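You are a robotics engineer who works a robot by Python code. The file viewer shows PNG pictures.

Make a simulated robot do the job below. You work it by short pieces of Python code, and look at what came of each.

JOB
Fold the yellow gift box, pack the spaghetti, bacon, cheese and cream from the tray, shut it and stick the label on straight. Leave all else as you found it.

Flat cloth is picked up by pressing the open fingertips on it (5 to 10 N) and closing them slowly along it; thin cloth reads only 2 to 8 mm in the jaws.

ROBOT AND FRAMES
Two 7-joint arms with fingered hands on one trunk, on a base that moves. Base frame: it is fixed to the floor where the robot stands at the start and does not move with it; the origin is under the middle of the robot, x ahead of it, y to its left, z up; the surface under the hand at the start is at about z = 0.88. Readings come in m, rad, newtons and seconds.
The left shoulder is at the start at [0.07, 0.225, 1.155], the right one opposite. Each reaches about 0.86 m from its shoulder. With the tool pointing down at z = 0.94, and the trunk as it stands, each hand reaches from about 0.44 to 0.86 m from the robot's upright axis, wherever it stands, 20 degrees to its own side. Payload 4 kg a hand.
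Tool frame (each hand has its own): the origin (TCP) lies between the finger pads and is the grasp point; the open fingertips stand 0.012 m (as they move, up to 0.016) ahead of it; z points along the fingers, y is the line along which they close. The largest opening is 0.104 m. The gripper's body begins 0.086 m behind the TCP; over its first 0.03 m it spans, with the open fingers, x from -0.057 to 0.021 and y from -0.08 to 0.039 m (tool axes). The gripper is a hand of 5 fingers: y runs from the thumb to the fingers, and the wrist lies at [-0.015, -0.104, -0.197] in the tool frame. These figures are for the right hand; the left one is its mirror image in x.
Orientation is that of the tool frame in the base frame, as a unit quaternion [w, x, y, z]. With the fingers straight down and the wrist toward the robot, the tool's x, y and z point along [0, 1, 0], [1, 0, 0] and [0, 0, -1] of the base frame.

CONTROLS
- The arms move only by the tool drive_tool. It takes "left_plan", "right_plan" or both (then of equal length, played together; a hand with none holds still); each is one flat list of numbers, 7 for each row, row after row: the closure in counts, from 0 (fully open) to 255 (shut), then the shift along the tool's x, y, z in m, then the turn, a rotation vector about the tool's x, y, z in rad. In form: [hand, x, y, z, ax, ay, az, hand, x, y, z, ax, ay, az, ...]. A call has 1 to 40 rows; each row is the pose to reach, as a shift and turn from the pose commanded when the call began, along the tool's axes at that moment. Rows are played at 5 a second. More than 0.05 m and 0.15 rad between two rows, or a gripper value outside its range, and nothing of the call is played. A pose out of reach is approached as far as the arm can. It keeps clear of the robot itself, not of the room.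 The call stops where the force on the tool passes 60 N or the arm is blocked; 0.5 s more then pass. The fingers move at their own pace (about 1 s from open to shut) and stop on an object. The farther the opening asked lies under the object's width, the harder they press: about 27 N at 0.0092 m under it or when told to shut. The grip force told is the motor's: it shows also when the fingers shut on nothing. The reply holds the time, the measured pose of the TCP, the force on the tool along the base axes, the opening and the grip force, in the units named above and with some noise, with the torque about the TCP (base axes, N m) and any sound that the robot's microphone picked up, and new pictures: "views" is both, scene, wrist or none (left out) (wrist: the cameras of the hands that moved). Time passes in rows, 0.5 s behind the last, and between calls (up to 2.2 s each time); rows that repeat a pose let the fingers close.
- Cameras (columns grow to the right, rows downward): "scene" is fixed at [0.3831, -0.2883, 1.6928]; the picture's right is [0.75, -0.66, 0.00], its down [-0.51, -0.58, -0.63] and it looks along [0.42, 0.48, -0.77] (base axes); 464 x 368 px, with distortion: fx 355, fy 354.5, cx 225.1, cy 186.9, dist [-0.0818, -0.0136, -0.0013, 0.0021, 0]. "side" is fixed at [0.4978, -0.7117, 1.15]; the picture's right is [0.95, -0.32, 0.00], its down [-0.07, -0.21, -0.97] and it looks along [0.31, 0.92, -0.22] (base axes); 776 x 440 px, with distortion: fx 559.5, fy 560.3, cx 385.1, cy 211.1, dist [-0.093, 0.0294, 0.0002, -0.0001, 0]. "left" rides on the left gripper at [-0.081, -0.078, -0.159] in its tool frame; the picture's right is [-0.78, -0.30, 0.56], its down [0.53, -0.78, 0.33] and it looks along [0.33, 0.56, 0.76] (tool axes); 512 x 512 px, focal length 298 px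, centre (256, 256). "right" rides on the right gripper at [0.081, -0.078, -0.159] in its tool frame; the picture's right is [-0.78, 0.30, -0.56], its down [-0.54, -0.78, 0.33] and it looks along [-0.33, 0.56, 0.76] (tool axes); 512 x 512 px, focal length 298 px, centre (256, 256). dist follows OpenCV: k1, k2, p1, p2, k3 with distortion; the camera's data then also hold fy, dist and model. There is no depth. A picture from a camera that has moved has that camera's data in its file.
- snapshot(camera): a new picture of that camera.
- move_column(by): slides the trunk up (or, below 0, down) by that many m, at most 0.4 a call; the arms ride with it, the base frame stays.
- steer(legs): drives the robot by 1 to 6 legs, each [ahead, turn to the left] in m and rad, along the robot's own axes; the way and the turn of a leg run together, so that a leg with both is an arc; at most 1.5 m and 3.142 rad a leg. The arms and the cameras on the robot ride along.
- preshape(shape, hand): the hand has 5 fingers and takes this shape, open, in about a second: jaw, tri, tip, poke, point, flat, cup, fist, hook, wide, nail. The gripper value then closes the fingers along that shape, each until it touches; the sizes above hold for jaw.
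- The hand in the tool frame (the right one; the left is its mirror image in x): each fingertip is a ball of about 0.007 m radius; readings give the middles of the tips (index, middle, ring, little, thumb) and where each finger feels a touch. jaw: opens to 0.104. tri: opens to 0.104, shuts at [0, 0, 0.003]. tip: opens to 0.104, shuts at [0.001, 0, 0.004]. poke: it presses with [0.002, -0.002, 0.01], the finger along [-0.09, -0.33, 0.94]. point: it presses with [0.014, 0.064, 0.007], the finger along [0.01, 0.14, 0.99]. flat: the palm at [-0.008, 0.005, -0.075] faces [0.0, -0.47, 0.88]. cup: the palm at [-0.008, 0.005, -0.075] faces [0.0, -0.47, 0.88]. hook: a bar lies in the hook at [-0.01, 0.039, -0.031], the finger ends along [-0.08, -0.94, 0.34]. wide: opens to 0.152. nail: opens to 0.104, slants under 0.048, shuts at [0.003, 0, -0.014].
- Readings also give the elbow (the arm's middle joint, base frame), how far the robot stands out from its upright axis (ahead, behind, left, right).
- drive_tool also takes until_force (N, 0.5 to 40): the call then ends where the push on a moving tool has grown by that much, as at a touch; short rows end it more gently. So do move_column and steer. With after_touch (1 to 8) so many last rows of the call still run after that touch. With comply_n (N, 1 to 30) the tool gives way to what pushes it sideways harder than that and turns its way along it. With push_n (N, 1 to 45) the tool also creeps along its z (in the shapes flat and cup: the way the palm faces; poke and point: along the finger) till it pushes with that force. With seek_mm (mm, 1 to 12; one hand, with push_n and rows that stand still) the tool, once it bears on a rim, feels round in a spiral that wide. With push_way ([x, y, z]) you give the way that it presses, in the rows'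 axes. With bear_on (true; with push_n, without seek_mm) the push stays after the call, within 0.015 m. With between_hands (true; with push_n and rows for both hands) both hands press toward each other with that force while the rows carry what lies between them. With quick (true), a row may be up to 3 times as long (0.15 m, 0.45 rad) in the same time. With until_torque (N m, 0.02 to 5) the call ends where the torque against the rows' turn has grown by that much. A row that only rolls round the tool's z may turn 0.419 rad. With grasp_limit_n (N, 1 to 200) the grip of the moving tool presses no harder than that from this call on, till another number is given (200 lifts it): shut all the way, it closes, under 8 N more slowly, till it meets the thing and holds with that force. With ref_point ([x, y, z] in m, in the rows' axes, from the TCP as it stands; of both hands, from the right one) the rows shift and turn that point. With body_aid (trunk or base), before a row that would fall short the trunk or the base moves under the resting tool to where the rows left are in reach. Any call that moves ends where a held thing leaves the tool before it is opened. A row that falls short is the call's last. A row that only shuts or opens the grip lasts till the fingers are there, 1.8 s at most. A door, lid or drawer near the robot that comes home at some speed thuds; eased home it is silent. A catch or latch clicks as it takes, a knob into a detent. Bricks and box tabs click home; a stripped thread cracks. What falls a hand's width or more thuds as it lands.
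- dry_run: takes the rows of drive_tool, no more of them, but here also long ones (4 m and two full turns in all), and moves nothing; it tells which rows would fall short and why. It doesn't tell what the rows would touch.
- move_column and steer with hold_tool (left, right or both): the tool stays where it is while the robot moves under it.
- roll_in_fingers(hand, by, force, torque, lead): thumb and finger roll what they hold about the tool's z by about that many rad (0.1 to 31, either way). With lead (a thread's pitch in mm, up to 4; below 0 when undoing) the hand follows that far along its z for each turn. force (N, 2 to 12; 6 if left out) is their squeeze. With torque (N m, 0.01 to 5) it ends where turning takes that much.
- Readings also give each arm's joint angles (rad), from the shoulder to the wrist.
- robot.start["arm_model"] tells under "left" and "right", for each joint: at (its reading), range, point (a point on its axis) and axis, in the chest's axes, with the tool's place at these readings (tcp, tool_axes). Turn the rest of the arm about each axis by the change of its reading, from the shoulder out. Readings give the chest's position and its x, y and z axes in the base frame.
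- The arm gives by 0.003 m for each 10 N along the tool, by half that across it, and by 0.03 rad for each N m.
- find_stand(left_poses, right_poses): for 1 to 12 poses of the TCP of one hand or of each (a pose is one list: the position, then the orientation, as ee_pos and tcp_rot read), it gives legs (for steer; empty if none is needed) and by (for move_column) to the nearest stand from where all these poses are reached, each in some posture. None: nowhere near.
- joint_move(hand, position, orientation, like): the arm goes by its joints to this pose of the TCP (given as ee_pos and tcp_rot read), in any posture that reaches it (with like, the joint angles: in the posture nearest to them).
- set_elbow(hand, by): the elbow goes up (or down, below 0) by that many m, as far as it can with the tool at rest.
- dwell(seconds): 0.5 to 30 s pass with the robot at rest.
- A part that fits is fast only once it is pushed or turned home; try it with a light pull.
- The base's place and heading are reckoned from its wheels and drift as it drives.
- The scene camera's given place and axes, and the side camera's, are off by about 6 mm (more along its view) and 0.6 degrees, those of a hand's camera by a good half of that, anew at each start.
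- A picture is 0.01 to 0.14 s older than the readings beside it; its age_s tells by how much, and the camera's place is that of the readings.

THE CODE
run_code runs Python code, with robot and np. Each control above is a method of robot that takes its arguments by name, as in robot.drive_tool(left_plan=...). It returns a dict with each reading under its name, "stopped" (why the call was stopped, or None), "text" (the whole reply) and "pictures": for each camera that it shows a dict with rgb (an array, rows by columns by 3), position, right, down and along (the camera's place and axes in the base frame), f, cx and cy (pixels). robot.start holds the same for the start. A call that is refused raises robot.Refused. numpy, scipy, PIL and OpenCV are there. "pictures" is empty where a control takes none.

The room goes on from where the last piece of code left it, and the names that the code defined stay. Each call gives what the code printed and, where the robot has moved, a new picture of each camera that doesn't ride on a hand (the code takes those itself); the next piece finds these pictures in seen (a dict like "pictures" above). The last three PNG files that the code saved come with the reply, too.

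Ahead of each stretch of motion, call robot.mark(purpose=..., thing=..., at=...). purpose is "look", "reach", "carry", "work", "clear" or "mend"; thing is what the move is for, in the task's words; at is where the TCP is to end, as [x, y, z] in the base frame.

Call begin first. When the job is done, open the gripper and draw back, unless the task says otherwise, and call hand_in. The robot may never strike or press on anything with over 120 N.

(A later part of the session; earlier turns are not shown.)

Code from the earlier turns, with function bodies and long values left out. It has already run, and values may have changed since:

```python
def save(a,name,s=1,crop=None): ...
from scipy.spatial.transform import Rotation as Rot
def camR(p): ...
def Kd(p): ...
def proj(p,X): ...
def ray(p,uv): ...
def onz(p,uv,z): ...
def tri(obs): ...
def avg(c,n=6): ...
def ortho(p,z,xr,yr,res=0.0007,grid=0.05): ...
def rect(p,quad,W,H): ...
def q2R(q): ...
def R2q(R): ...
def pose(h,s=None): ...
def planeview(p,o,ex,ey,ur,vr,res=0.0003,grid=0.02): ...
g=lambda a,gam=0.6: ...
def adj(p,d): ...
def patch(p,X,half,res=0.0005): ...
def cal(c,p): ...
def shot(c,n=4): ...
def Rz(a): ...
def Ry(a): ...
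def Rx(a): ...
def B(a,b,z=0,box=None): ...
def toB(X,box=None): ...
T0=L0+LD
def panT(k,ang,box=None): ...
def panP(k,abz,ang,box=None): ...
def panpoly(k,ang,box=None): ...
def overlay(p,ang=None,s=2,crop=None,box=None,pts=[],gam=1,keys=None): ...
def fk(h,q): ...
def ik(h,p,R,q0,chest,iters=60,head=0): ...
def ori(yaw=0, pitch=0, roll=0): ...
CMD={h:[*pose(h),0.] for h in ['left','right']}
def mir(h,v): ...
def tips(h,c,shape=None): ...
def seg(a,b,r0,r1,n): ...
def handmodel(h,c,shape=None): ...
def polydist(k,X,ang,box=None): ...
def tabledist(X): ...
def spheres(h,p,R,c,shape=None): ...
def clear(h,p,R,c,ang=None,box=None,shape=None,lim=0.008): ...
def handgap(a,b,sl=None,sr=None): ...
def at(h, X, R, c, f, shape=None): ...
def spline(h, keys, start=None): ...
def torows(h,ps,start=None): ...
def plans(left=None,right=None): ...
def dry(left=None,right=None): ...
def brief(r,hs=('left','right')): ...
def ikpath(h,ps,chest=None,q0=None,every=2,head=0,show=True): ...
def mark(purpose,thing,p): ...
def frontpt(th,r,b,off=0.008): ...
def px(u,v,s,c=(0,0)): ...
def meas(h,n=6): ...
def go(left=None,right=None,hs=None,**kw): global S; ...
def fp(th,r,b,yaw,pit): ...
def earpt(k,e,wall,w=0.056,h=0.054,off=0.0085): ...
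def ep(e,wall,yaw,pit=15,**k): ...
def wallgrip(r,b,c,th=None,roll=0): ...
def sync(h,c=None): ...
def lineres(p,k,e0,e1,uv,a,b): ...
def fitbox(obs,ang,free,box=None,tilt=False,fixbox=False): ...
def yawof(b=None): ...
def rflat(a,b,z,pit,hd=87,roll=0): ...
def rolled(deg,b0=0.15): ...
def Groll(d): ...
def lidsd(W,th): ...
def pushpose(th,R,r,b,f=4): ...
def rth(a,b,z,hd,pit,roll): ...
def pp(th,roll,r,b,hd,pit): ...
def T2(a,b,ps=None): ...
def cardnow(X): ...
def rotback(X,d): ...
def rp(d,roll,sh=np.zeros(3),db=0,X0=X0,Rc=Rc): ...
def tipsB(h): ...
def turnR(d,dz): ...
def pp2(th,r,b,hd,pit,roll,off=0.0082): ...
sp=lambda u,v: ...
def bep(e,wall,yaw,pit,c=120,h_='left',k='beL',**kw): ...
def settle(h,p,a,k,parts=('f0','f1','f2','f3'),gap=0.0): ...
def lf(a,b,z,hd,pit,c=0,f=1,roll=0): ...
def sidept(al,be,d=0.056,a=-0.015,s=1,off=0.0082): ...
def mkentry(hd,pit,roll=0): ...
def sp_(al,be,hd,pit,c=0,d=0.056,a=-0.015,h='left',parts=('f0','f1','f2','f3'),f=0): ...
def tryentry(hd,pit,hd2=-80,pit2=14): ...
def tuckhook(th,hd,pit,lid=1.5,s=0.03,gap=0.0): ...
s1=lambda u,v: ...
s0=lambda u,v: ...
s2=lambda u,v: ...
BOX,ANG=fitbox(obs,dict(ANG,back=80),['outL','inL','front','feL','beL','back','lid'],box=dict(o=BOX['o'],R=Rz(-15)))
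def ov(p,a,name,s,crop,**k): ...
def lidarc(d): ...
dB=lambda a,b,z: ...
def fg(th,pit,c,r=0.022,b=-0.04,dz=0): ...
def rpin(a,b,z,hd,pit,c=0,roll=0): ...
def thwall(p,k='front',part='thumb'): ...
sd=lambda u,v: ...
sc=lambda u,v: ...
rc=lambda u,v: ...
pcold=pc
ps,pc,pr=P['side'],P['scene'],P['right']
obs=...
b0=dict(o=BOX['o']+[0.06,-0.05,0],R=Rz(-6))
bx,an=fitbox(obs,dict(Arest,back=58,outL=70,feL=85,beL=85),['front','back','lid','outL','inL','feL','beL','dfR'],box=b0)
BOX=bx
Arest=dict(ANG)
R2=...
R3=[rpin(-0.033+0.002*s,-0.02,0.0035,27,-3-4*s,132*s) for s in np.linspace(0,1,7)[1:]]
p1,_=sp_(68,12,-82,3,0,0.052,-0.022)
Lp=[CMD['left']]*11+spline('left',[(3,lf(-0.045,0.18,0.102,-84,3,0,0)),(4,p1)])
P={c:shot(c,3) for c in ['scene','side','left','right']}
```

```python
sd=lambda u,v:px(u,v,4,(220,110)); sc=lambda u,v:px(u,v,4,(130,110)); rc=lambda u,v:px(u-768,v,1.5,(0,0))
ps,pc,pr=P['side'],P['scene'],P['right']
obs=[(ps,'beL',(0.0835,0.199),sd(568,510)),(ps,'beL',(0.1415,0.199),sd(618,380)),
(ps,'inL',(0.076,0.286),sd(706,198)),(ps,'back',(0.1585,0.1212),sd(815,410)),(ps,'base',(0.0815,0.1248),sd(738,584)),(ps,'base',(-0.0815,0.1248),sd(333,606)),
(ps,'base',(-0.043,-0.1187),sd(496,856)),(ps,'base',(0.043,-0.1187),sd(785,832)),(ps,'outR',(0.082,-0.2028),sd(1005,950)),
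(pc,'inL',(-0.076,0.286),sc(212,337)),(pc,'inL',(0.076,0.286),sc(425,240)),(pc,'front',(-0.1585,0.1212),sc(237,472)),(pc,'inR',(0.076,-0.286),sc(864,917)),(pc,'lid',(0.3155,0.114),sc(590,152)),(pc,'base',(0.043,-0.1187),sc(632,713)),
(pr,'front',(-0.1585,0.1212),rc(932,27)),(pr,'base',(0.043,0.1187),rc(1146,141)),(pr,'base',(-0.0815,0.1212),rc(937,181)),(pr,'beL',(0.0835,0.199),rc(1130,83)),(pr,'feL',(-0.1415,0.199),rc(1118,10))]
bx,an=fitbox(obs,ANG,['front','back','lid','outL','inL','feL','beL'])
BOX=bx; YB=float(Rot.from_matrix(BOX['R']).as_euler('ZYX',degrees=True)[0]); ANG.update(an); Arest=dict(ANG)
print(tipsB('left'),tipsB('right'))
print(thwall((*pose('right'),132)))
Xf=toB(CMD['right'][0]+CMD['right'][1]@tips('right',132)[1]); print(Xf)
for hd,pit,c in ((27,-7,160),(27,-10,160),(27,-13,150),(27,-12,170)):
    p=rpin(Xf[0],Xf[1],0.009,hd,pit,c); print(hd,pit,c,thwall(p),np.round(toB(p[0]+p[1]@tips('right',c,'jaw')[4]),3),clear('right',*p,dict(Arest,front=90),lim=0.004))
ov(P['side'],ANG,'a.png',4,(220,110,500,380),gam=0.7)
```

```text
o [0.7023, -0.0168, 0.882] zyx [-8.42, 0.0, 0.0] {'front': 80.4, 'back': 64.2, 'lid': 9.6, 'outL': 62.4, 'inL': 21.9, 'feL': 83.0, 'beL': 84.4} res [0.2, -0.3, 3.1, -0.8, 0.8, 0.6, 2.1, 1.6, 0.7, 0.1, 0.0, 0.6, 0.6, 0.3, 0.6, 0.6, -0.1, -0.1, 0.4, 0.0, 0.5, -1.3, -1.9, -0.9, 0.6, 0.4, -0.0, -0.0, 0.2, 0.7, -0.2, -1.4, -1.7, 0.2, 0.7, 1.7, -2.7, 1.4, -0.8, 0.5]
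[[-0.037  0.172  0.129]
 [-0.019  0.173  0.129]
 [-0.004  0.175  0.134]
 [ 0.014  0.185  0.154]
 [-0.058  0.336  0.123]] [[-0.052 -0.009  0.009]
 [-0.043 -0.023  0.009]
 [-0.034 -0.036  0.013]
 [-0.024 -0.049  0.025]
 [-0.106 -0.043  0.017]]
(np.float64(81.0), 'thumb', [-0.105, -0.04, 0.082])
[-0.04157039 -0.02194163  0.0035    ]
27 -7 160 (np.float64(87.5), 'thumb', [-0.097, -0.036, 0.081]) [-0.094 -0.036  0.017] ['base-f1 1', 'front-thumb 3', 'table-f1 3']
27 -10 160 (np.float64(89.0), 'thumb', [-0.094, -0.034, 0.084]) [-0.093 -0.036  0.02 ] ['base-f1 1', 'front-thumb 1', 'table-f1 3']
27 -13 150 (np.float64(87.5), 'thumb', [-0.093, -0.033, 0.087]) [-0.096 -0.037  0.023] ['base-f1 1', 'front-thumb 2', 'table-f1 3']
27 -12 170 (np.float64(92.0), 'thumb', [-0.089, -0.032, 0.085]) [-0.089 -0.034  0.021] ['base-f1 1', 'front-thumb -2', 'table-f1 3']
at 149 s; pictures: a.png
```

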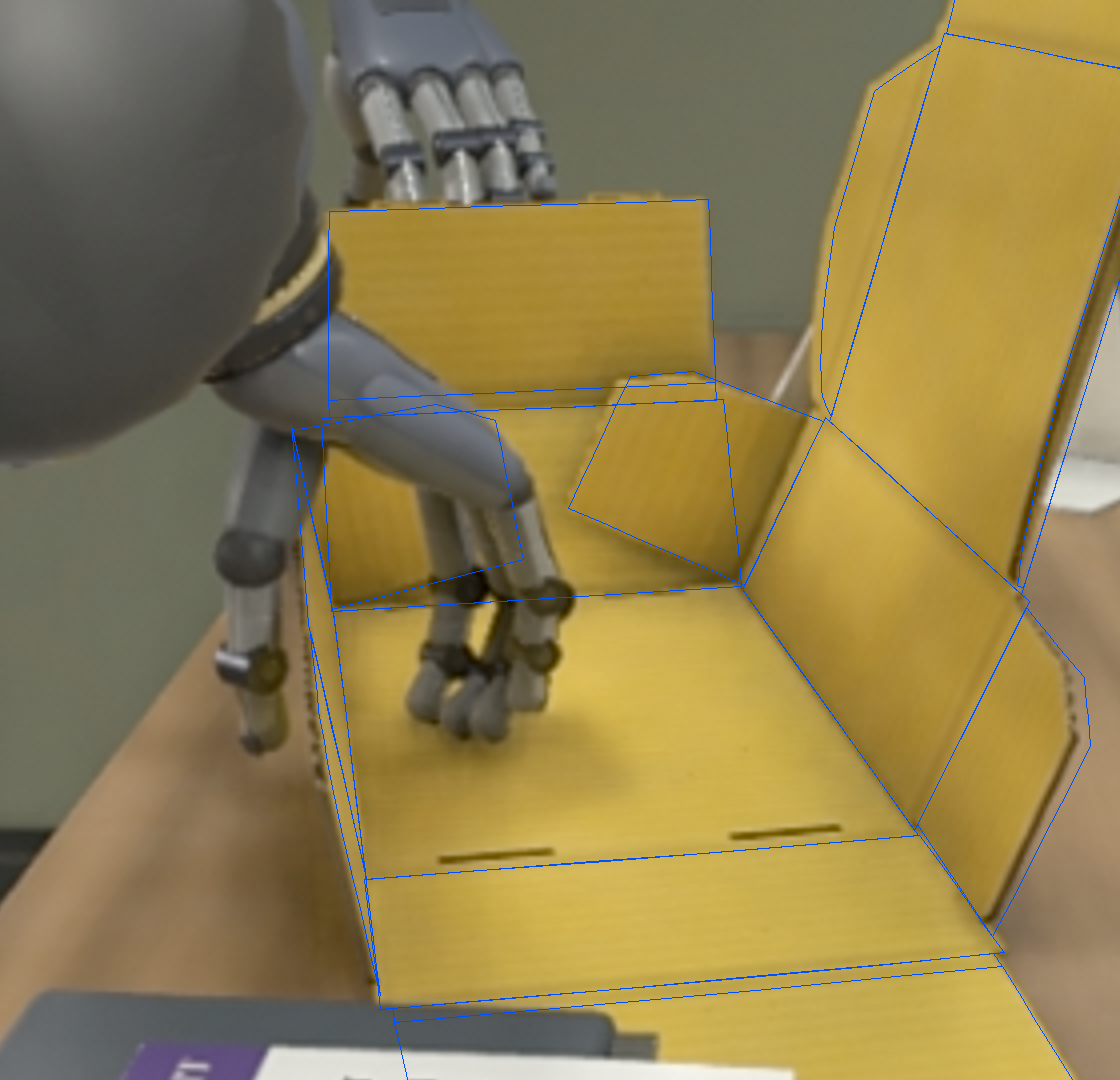

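```python
ANG.update(back=67.5,lid=6)
hd0=27+(-7.7-YB)
Rr=[rpin(Xf[0],Xf[1],0.0035-0.006*min(1,2*s),hd0,-7-3*s,132+31*s) for s in (0.25,0.5,0.75,1)]
keys=[]
for n,(al,be) in ((5,(86,24)),(3,(90,45)),(3,(90,66)),(2,(87,80)),(3,(82,93))):
    p,a_=sp_(al,be,-82,3,0,0.052,-0.024); keys.append((n,p)); print(al,be,np.round(toB(p[0]+p[1]@tips('left',0)[0]),3),clear('left',*p,a_,lim=0.004),handgap(p,Rr[-1]))
Lp=[CMD['left']]*1+spline('left',keys)
mark('work','gift box left side wall',Lp[-1][0])
r=go(Lp,Rr)
P={c:shot(c,3) for c in ['scene','side','left','right']}
ANG.update(front=90,outL=82,strL=46,inL=47)
ov(P['side'],ANG,'a.png',5,(260,150,480,350),gam=0.6)
ov(P['scene'],ANG,'b.png',6,(150,150,310,310),gam=0.6)
save(np.hstack([overlay(P['left'],None,1.5,gam=0.6),overlay(P['right'],None,1.5,gam=0.6)]),'c.png')
print(tipsB('left'),tipsB('right'))
```

```text
86 24 [-0.024  0.119  0.137] ['inL-f0 0'] (np.float64(0.113), 'f0', 'palm')
90 45 [-0.024  0.091  0.127] ['inL-f1 0'] (np.float64(0.084), 'f0', 'palm')
90 66 [-0.024  0.077  0.113] ['inL-f1 -0'] (np.float64(0.065), 'f0', 'palm')
87 80 [-0.024  0.076  0.105] ['inL-f1 -0'] (np.float64(0.061), 'f0', 'palm')
82 93 [-0.024  0.08   0.097] ['inL-f1 -0'] (np.float64(0.064), 'f0', 'palm')
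left err mm [-0.2 -0.5  5.6] rad 0.025
right err mm [1.9 1.  8.9] rad 0.012
time: 153.1
left_ee_pos: [0.6967, 0.1464, 0.9658]
left_ft_force: [0.1, 1.7, 6.5]
left_finger_gap: 0.152
left_grasp_force: 0.2
left_touch: [-, [0.0063, 0.0912, -0.009], -, -, -]
left_joint angles: [1.503, 0.803, -1.484, 1.506, 2.098, -1.155, -0.986]
right_ee_pos: [0.633, -0.0292, 0.8968]
right_ft_force: [0.3, 1.3, 15.1]
right_finger_gap: 0.0325
right_grasp_force: 0.7
right_touch: [[0.0096, 0.017, 0.0095], [-0.007, 0.0199, 0.0099], -, -, [-0.0018, -0.0278, -0.0593]]
right_joint angles: [1.45, 0.522, -1.599, 1.958, 0.998, -1.325, 1.173]
left joints allow a turn about the tool's z of: [2.094, -3.665]
right joints allow a turn about the tool's z of: [1.92, -3.142]
robot x, y, heading: [0.1511, 0.0011, -0.002]
chest position: [0.1467, 0.0007, 1.1579]
[[-0.024  0.08   0.103]
 [-0.006  0.078  0.105]
 [ 0.009  0.082  0.107]
 [ 0.027  0.093  0.128]
 [-0.043  0.244  0.093]] [[-0.055 -0.01   0.011]
 [-0.042 -0.022  0.01 ]
 [-0.038 -0.038  0.011]
 [-0.026 -0.05   0.023]
 [-0.088 -0.034  0.016]]
at 153 s; pictures: scene, side, a.png, b.png, c.png
```

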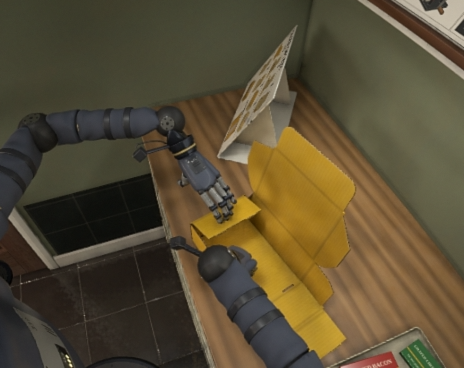

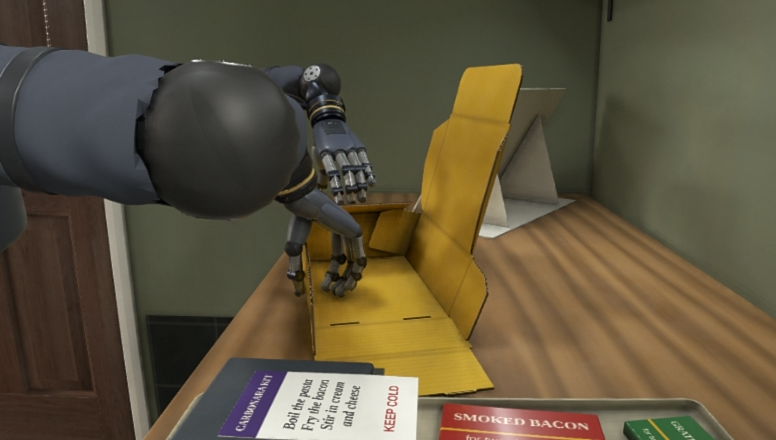

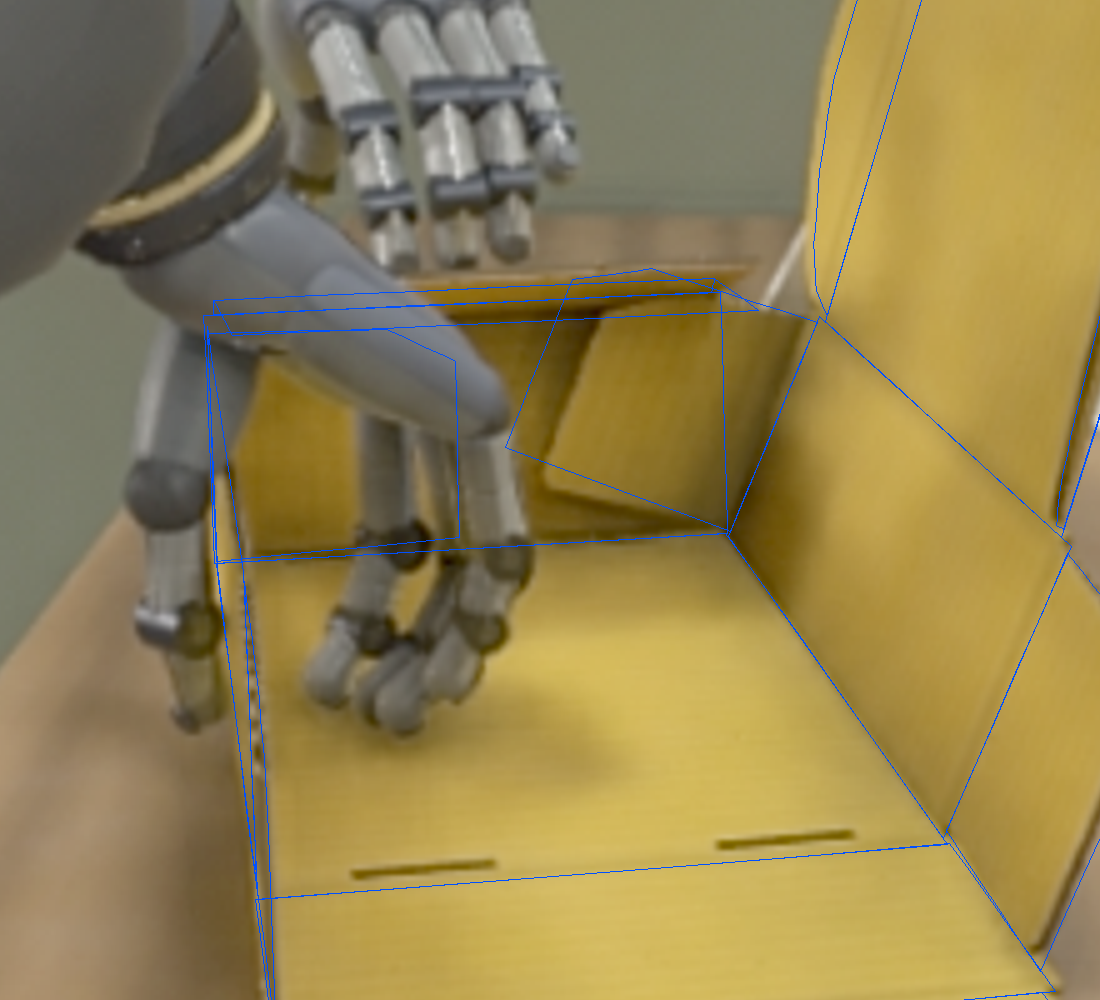

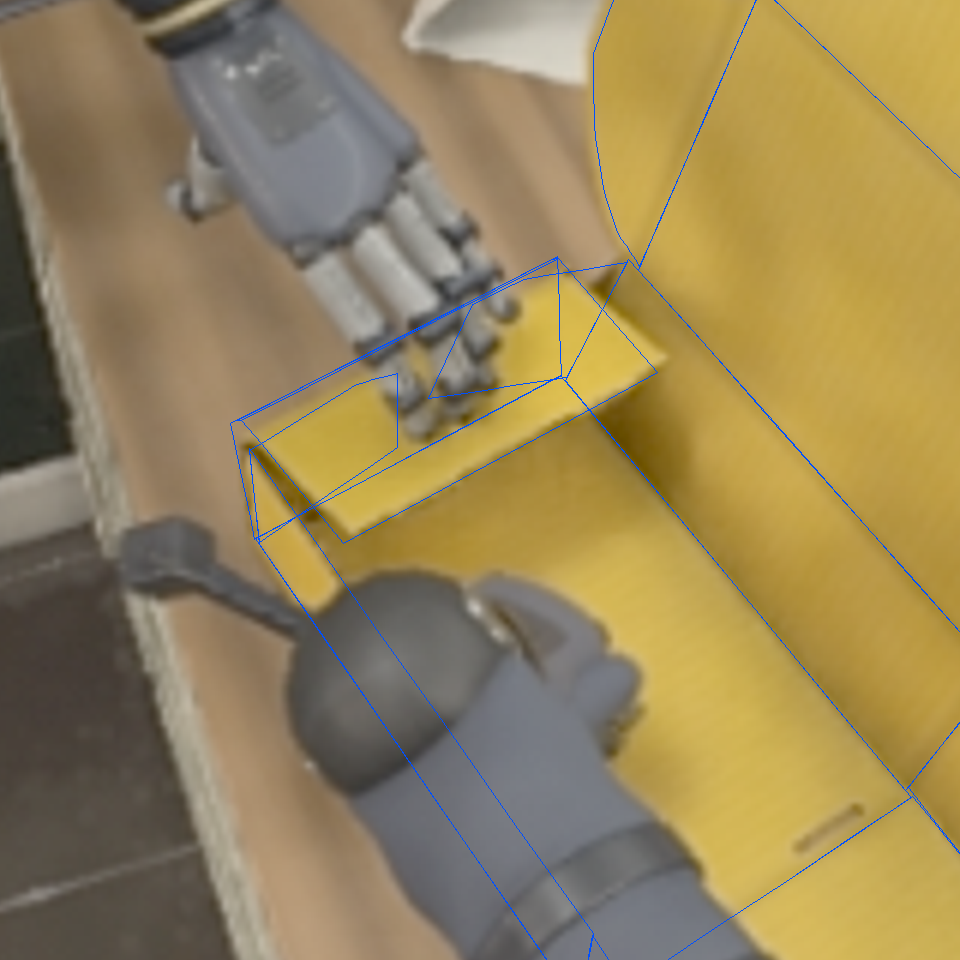

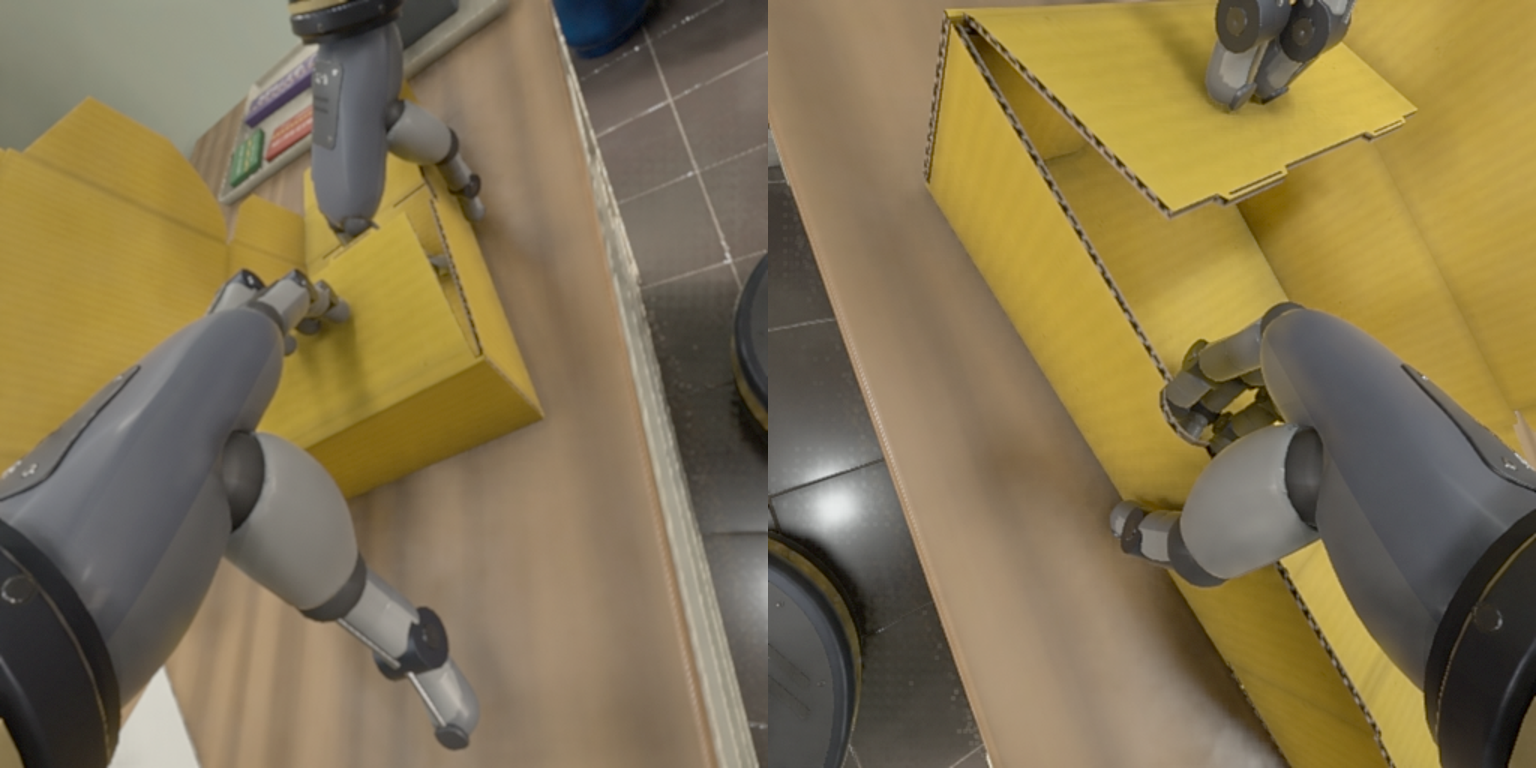

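```python
sd=lambda u,v:px(u,v,5,(260,150)); sc=lambda u,v:px(u,v,6,(150,150)); rc=lambda u,v:px(u-768,v,1.5,(0,0))
ps,pc,pr=P['side'],P['scene'],P['right']
obs=[(ps,'beL',(0.0835,0.199),sd(543,482)),(ps,'beL',(0.1415,0.199),sd(603,314)),
(ps,'inL',(0.076,0.286),sd(757,264)),(ps,'back',(0.1585,0.1212),sd(812,318)),(ps,'base',(0.0815,0.1248),sd(728,533)),
(ps,'base',(-0.043,-0.1187),sd(423,869)),(ps,'base',(0.043,-0.1187),sd(785,839)),
(pc,'inL',(-0.076,0.286),sc(350,535)),(pc,'inL',(0.076,0.286),sc(667,357)),(pc,'outL',(-0.082,0.2028),sc(243,445)),(pc,'base',(0.043,-0.1187),sc(828,828)),(pc,'base',(-0.0815,0.1248),sc(257,542)),
(pr,'front',(-0.1585,0.1212),rc(960,22)),(pr,'base',(-0.0815,0.1248),rc(927,183)),(pr,'inL',(-0.076,0.286),rc(1170,215)),(pr,'inL',(0.076,0.286),rc(1417,110)),(pr,'outL',(-0.082,0.2028),rc(946,12))]
bx,an=fitbox(obs,dict(ANG,beL=105,strL=45),['front','back','outL','strL','inL','beL'])
ov(P['side'],an,'a.png',8,(330,170,450,270),gam=0.6,box=bx)
save(g(shot('side',10)['rgb'],0.5),'b.png',8,(330,170,450,270))
print(toB(panP('beL',[0.1535,0.177,0],an,bx),bx),toB(panP('inL',[0,0.21,0],an,bx),bx))
```

```text
o [0.7031, -0.0171, 0.882] zyx [-8.25, 0.0, 0.0] {'front': 90.8, 'back': 68.2, 'outL': 90.1, 'strL': 42.8, 'inL': 29.4, 'beL': 110.8} res [-1.1, 1.1, 0.6, -0.4, 2.2, -0.2, 0.7, -0.7, -0.1, -0.5, 1.1, 0.6, 0.8, 0.7, 1.1, 0.6, 1.3, 1.1, 0.6, -0.3, 0.6, 0.7, 0.0, -0.7, 0.0, 1.2, -2.2, -1.2, -0.8, -0.6, 0.7, 0.6, -0.1, 0.0]
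[0.05987516 0.10137687 0.08623833] [6.83255727e-17 1.19756573e-01 8.32716099e-02]
at 153 s; pictures: a.png, b.png
```

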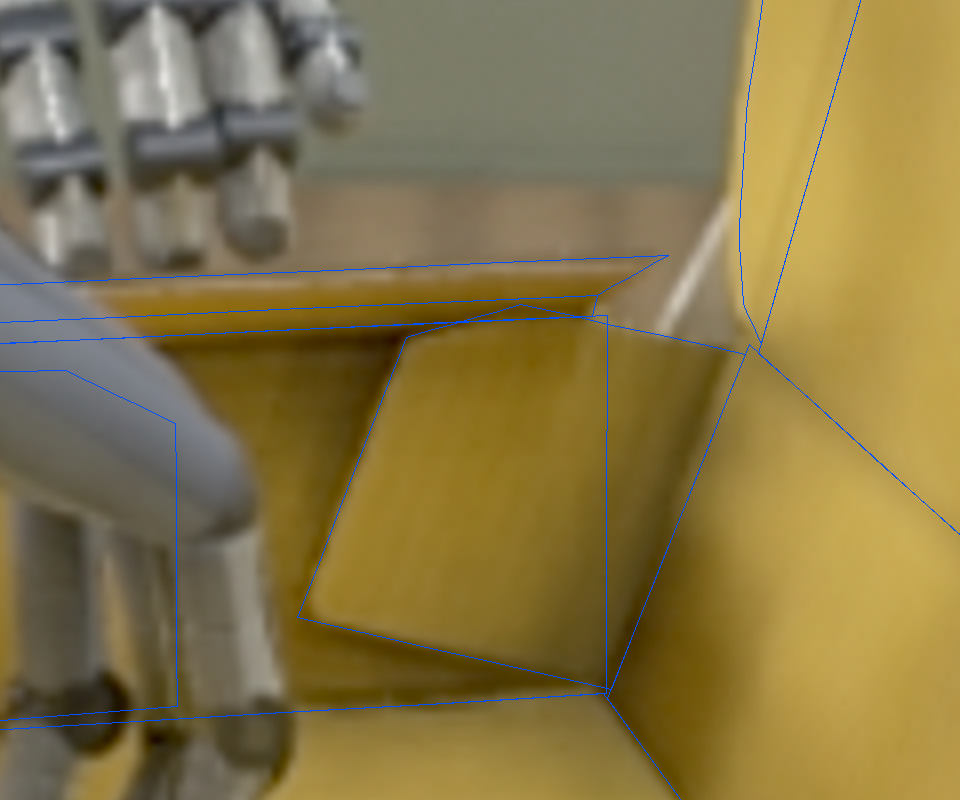

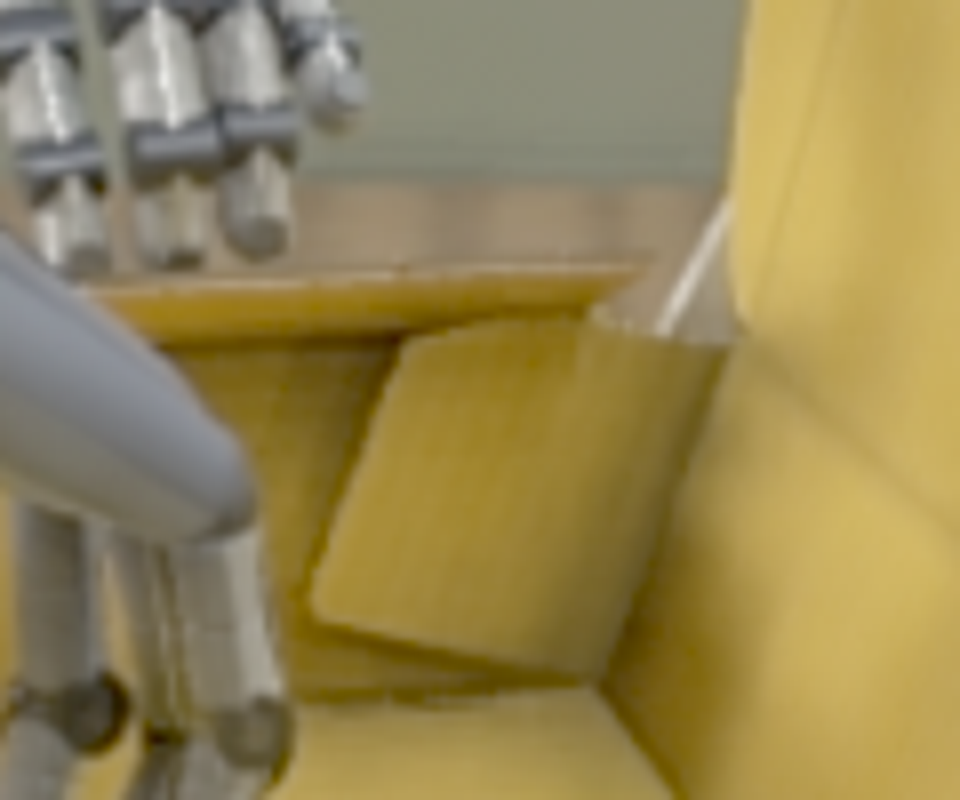

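```python
BOX=bx; YB=float(Rot.from_matrix(BOX['R']).as_euler('ZYX',degrees=True)[0]); ANG.update(an); ANG.update(feL=90,back=68.5,lid=6,tuck=3)
def hookp(th,lid,s=0.048,b=0.0,hd=15,pit=10,c=40,gap=0.0):
    a=dict(ANG,back=th,lid=lid); X=panP('tuck',[T0+s,b,-0.0085-gap],a); return at('right',X,ori(YB+hd,pit),c,1),a
sync('right',163)
p0,R0,_=CMD['right']
hk,a_=hookp(68.5,6,gap=0.012)
keys=[(2,(p0+[0,0,0.016],R0,150)),(3,(p0+dB(-0.004,0,0.085),ori(YB+27,-4),70)),(5,(hk[0]+dB(-0.085,-0.01,0.035),ori(YB+20,8),40)),(3,(hk[0]+dB(-0.012,0,0.045),hk[1],40)),(3,hk)]
R1=spline('right',keys)
for i,p in enumerate(R1): print(i,np.round(toB(p[0]),3),clear('right',*p,dict(ANG,front=88 if i<2 else 79),lim=0.008),handgap((*pose('left'),0),p)[0])
print(clear('right',*hk,a_,lim=0.02))
R2=[]
for th,lid in ((69,9),(71,12),(75,12),(80,12),(85,12),(88,12)):
    p,a_=hookp(th,lid); R2.append(p); print(th,np.round(toB(p[0]),3),clear('right',*p,a_,lim=0.004),clear('left',*pose('left'),0,a_,lim=0.02),handgap((*pose('left'),0),p)[0])
q=ikpath('right',R1+R2,every=3)
```

```text
0 [-0.068 -0.022  0.02 ] ['base-f1 4', 'front-thumb -0', 'table-f1 6'] 0.061
1 [-0.068 -0.022  0.031] ['front-thumb 3'] 0.061
2 [-0.069 -0.022  0.047] ['front-thumb -4'] 0.06
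3 [-0.071 -0.022  0.072] ['front-thumb 3'] 0.057
4 [-0.072 -0.022  0.1  ] [] 0.061
5 [-0.063 -0.022  0.137] [] 0.067
6 [-0.042 -0.02   0.186] [] 0.083
7 [-0.013 -0.018  0.236] [] 0.118
8 [ 0.018 -0.016  0.276] [] 0.158
9 [ 0.045 -0.013  0.295] [] 0.174
10 [ 0.073 -0.009  0.301] [] 0.177
11 [ 0.102 -0.005  0.304] [] 0.183
12 [ 0.118 -0.003  0.305] [] 0.187
13 [ 0.124 -0.002  0.295] ['tuck-f0 1'] 0.181
14 [ 0.129 -0.002  0.275] ['tuck-f0 -2'] 0.17
15 [ 0.13  -0.003  0.26 ] ['tuck-f0 -4'] 0.161
['tuck-f0 -4']
69 [ 0.106 -0.003  0.267] ['tuck-f0 -8'] ['inL-f1 -1'] 0.156
71 [ 0.086 -0.003  0.271] ['tuck-f0 -8'] ['inL-f1 -1'] 0.152
75 [ 0.066 -0.003  0.274] ['tuck-f0 -8'] ['inL-f1 -1'] 0.15
80 [ 0.042 -0.003  0.276] ['tuck-f0 -7'] ['inL-f1 -1'] 0.149
85 [ 0.017 -0.003  0.276] ['tuck-f0 -5'] ['inL-f1 -1'] 0.15
88 [ 0.003 -0.003  0.275] ['tuck-f0 -4'] ['inL-f1 -1'] 0.152
0 [ 1.46  0.52 -1.59  1.96  1.01 -1.34  1.17] e0 a0 elb [ 0.51 -0.37  1.13]
3 [ 1.55  0.54 -1.54  2.02  1.07 -1.39  1.19] e0 a0 elb [ 0.51 -0.38  1.15]
6 [ 1.75  0.54 -1.43  1.97  1.19 -1.44  1.15] e0 a0 elb [ 0.5  -0.38  1.21]
9 [ 1.9   0.45 -1.4   1.6   1.24 -1.43  0.97] e0 a0 elb [ 0.5  -0.35  1.26]
12 [ 1.9   0.32 -1.43  1.29  1.18 -1.35  0.88] e0 a0 elb [ 0.52 -0.31  1.26]
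15 [ 1.83  0.34 -1.46  1.32  1.12 -1.29  0.92] e0 a0 elb [ 0.52 -0.31  1.24]
18 [ 1.88  0.4  -1.45  1.57  1.14 -1.4   1.07] e0 a0 elb [ 0.51 -0.34  1.26]
21 [ 1.94  0.44 -1.46  1.79  1.18 -1.49  1.24] e0 a0 elb [ 0.5  -0.35  1.27]
at 153 s; pictures: none, as the robot has not moved
```

```python
def hookp(th,lid,s=0.053,b=0.0,hd=10,pit=3,c=60,gap=0.0):
    a=dict(ANG,back=th,lid=lid); X=panP('tuck',[T0+s,b,-0.0085],a); p=at('right',X,ori(YB+hd,pit),c,1)
    return settle('right',p,a,'tuck',gap=gap),a
hk,a_=hookp(68.5,6,gap=0.010)
keys=[(2,(p0+[0,0,0.016],R0,120)),(3,(p0+dB(-0.010,0,0.085),ori(YB+27,-4),60)),(5,(hk[0]+dB(-0.09,-0.01,0.028),ori(YB+17,3),60)),(3,(hk[0]+dB(-0.005,0,0.042),hk[1],60)),(3,hk)]
for n,(th,lid) in ((3,(69,11)),(4,(77,12)),(5,(88,12))):
    p,a_=hookp(th,lid); keys.append((n,p)); print(th,np.round(toB(p[0]),3),clear('right',*p,a_,lim=0.004))
R1=spline('right',keys)
for i,p in enumerate(R1[:17]): print(i,np.round(toB(p[0]),3),clear('right',*p,dict(ANG,front=88 if i<2 else 79),lim=0.008))
mark('work','gift box back wall',R1[-1][0])
r=go(right=R1)
P={c:shot(c,3) for c in ['scene','side','left','right']}
ANG.update(front=79,back=88,lid=12,beL=90)
ov(P['side'],ANG,'a.png',5,(260,150,480,350),gam=0.6)
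ov(P['scene'],ANG,'b.png',4,(130,110,370,368),gam=0.6)
save(np.hstack([overlay(P['left'],None,1.5,gam=0.6),overlay(P['right'],None,1.5,gam=0.6)]),'c.png')
print(tipsB('left'),tipsB('right'))
```

```text
69 [0.108 0.003 0.279] ['tuck-f0 -0']
77 [0.062 0.003 0.287] ['tuck-f0 -0']
88 [0.007 0.003 0.287] ['tuck-f0 -0']
0 [-0.068 -0.022  0.02 ] ['base-f1 3', 'front-thumb 1', 'table-f1 5']
1 [-0.068 -0.022  0.031] ['front-thumb 8']
2 [-0.07  -0.022  0.048] ['front-thumb 1']
3 [-0.075 -0.022  0.072] []
4 [-0.078 -0.022  0.1  ] []
5 [-0.063 -0.021  0.136] []
6 [-0.028 -0.019  0.182] []
7 [ 0.02  -0.015  0.228] []
8 [ 0.068 -0.011  0.266] []
9 [ 0.108 -0.007  0.286] ['tuck-f2 -4']
10 [ 0.143 -0.003  0.293] []
11 [0.177 0.001 0.298] []
12 [0.193 0.003 0.3  ] []
13 [0.196 0.003 0.289] ['tuck-thumb 7']
14 [0.197 0.003 0.269] ['tuck-thumb 1']
15 [0.198 0.003 0.258] ['tuck-thumb -2']
16 [0.178 0.003 0.263] []
STEP TOO BIG right [0.06644765 0.05136278]
Traceback (most recent call last):
  File "code80", line 12, in <module>
    r=go(right=R1)
  File "code16", line 5, in go
    r=robot.drive_tool(**plans(left,right),**kw); S=r
Refused: row 7 steps farther than a row can; nothing moved
at 153 s; pictures: scene, side
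```

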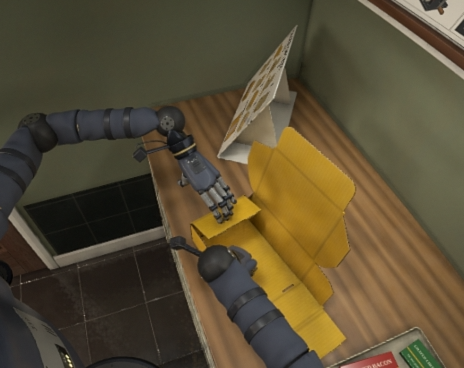

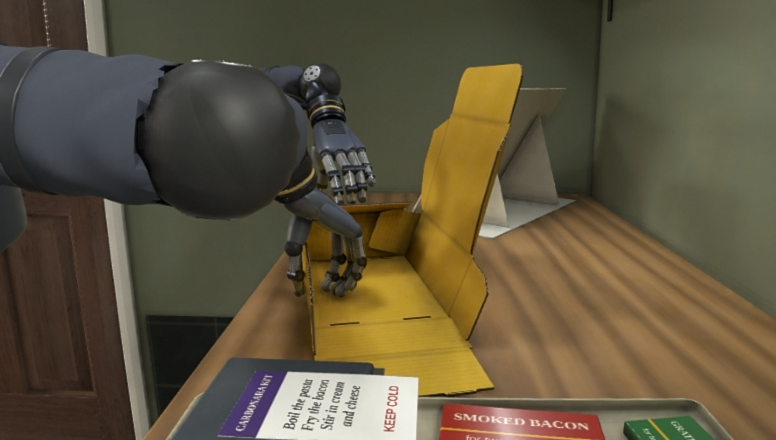

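```python
hk,a_=hookp(68.5,6); hk=(hk[0]+dB(0.012,0,-0.002),hk[1],hk[2])
keys=[(2,(p0+[0,0,0.016],R0,120)),(3,(p0+dB(-0.010,0,0.085),ori(YB+27,-4),60)),(7,(hk[0]+dB(-0.08,-0.01,0.036),ori(YB+16,3),60)),(3,(hk[0]+dB(-0.005,0,0.042),hk[1],60)),(3,hk)]
for n,(th,lid) in ((3,(69,11)),(4,(77,12)),(5,(88,12))):
    p,a_=hookp(th,lid); keys.append((n,p))
R1=spline('right',keys)
for i,p in enumerate(R1[:19]): print(i,np.round(toB(p[0]),3),clear('right',*p,dict(ANG,front=88 if i<2 else 79),lim=0.008))
print(torows('right',R1)[1])
```

```text
0 [-0.068 -0.022  0.02 ] ['base-f1 3', 'front-thumb 1', 'table-f1 5']
1 [-0.068 -0.022  0.031] ['front-thumb 8']
2 [-0.07  -0.022  0.048] ['front-thumb 1']
3 [-0.075 -0.022  0.073] []
4 [-0.078 -0.022  0.1  ] []
5 [-0.073 -0.022  0.13 ] []
6 [-0.059 -0.02   0.165] []
7 [-0.039 -0.018  0.204] []
8 [-0.014 -0.016  0.241] []
9 [ 0.012 -0.013  0.273] []
10 [ 0.039 -0.01   0.296] []
11 [ 0.063 -0.007  0.307] []
12 [ 0.092 -0.003  0.31 ] []
13 [0.122 0.001 0.312] []
14 [0.138 0.003 0.313] []
15 [0.141 0.003 0.302] []
16 [0.142 0.003 0.282] []
17 [0.143 0.003 0.271] []
18 [0.136 0.003 0.272] ['tuck-f0 6']
[0.04437134 0.04349649]
at 153 s; pictures: none, as the robot has not moved
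```

```python
mark('work','gift box back wall',R1[-1][0])
r=go(right=R1)
P={c:shot(c,3) for c in ['scene','side','left','right']}
ANG.update(front=79,back=88,lid=12,beL=90)
ov(P['side'],ANG,'a.png',5,(260,150,480,350),gam=0.6)
ov(P['scene'],ANG,'b.png',4,(130,110,370,368),gam=0.6)
save(np.hstack([overlay(P['left'],None,1.5,gam=0.6),overlay(P['right'],None,1.5,gam=0.6)]),'c.png')
print(tipsB('left'),tipsB('right'))
```

```text
right err mm [  2.4  -0.3 -10.2] rad 0.017
time: 159.5
left_ee_pos: [0.6962, 0.1477, 0.961]
left_ft_force: [-0.7, 0.1, 2.0]
left_finger_gap: 0.1519
left_grasp_force: 0.1
left_touch: [-, [0.0055, 0.0872, -0.0062], -, -, -]
left_joint angles: [1.508, 0.799, -1.489, 1.504, 2.089, -1.164, -0.981]
right_ee_pos: [0.7131, -0.0158, 1.159]
right_ft_force: [-0.1, 0.4, -0.2]
right_finger_gap: 0.0805
right_grasp_force: 0.1
right_touch: [[0.0069, 0.0419, 0.0081], -, -, -, -]
right_joint angles: [1.892, 0.349, -1.377, 1.621, 1.239, -1.634, 1.197]
right joints allow a turn about the tool's z of: [1.571, -2.269]
robot x, y, heading: [0.1511, 0.0011, -0.002]
chest position: [0.1481, 0.0004, 1.1573]
[[-0.025  0.081  0.097]
 [-0.008  0.082  0.096]
 [ 0.008  0.083  0.101]
 [ 0.025  0.093  0.122]
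 [-0.043  0.246  0.089]] [[ 0.055  0.017  0.275]
 [ 0.058  0.001  0.275]
 [ 0.061 -0.015  0.278]
 [ 0.064 -0.031  0.293]
 [-0.037 -0.006  0.272]]
at 160 s; pictures: scene, side, a.png, b.png, c.png
```

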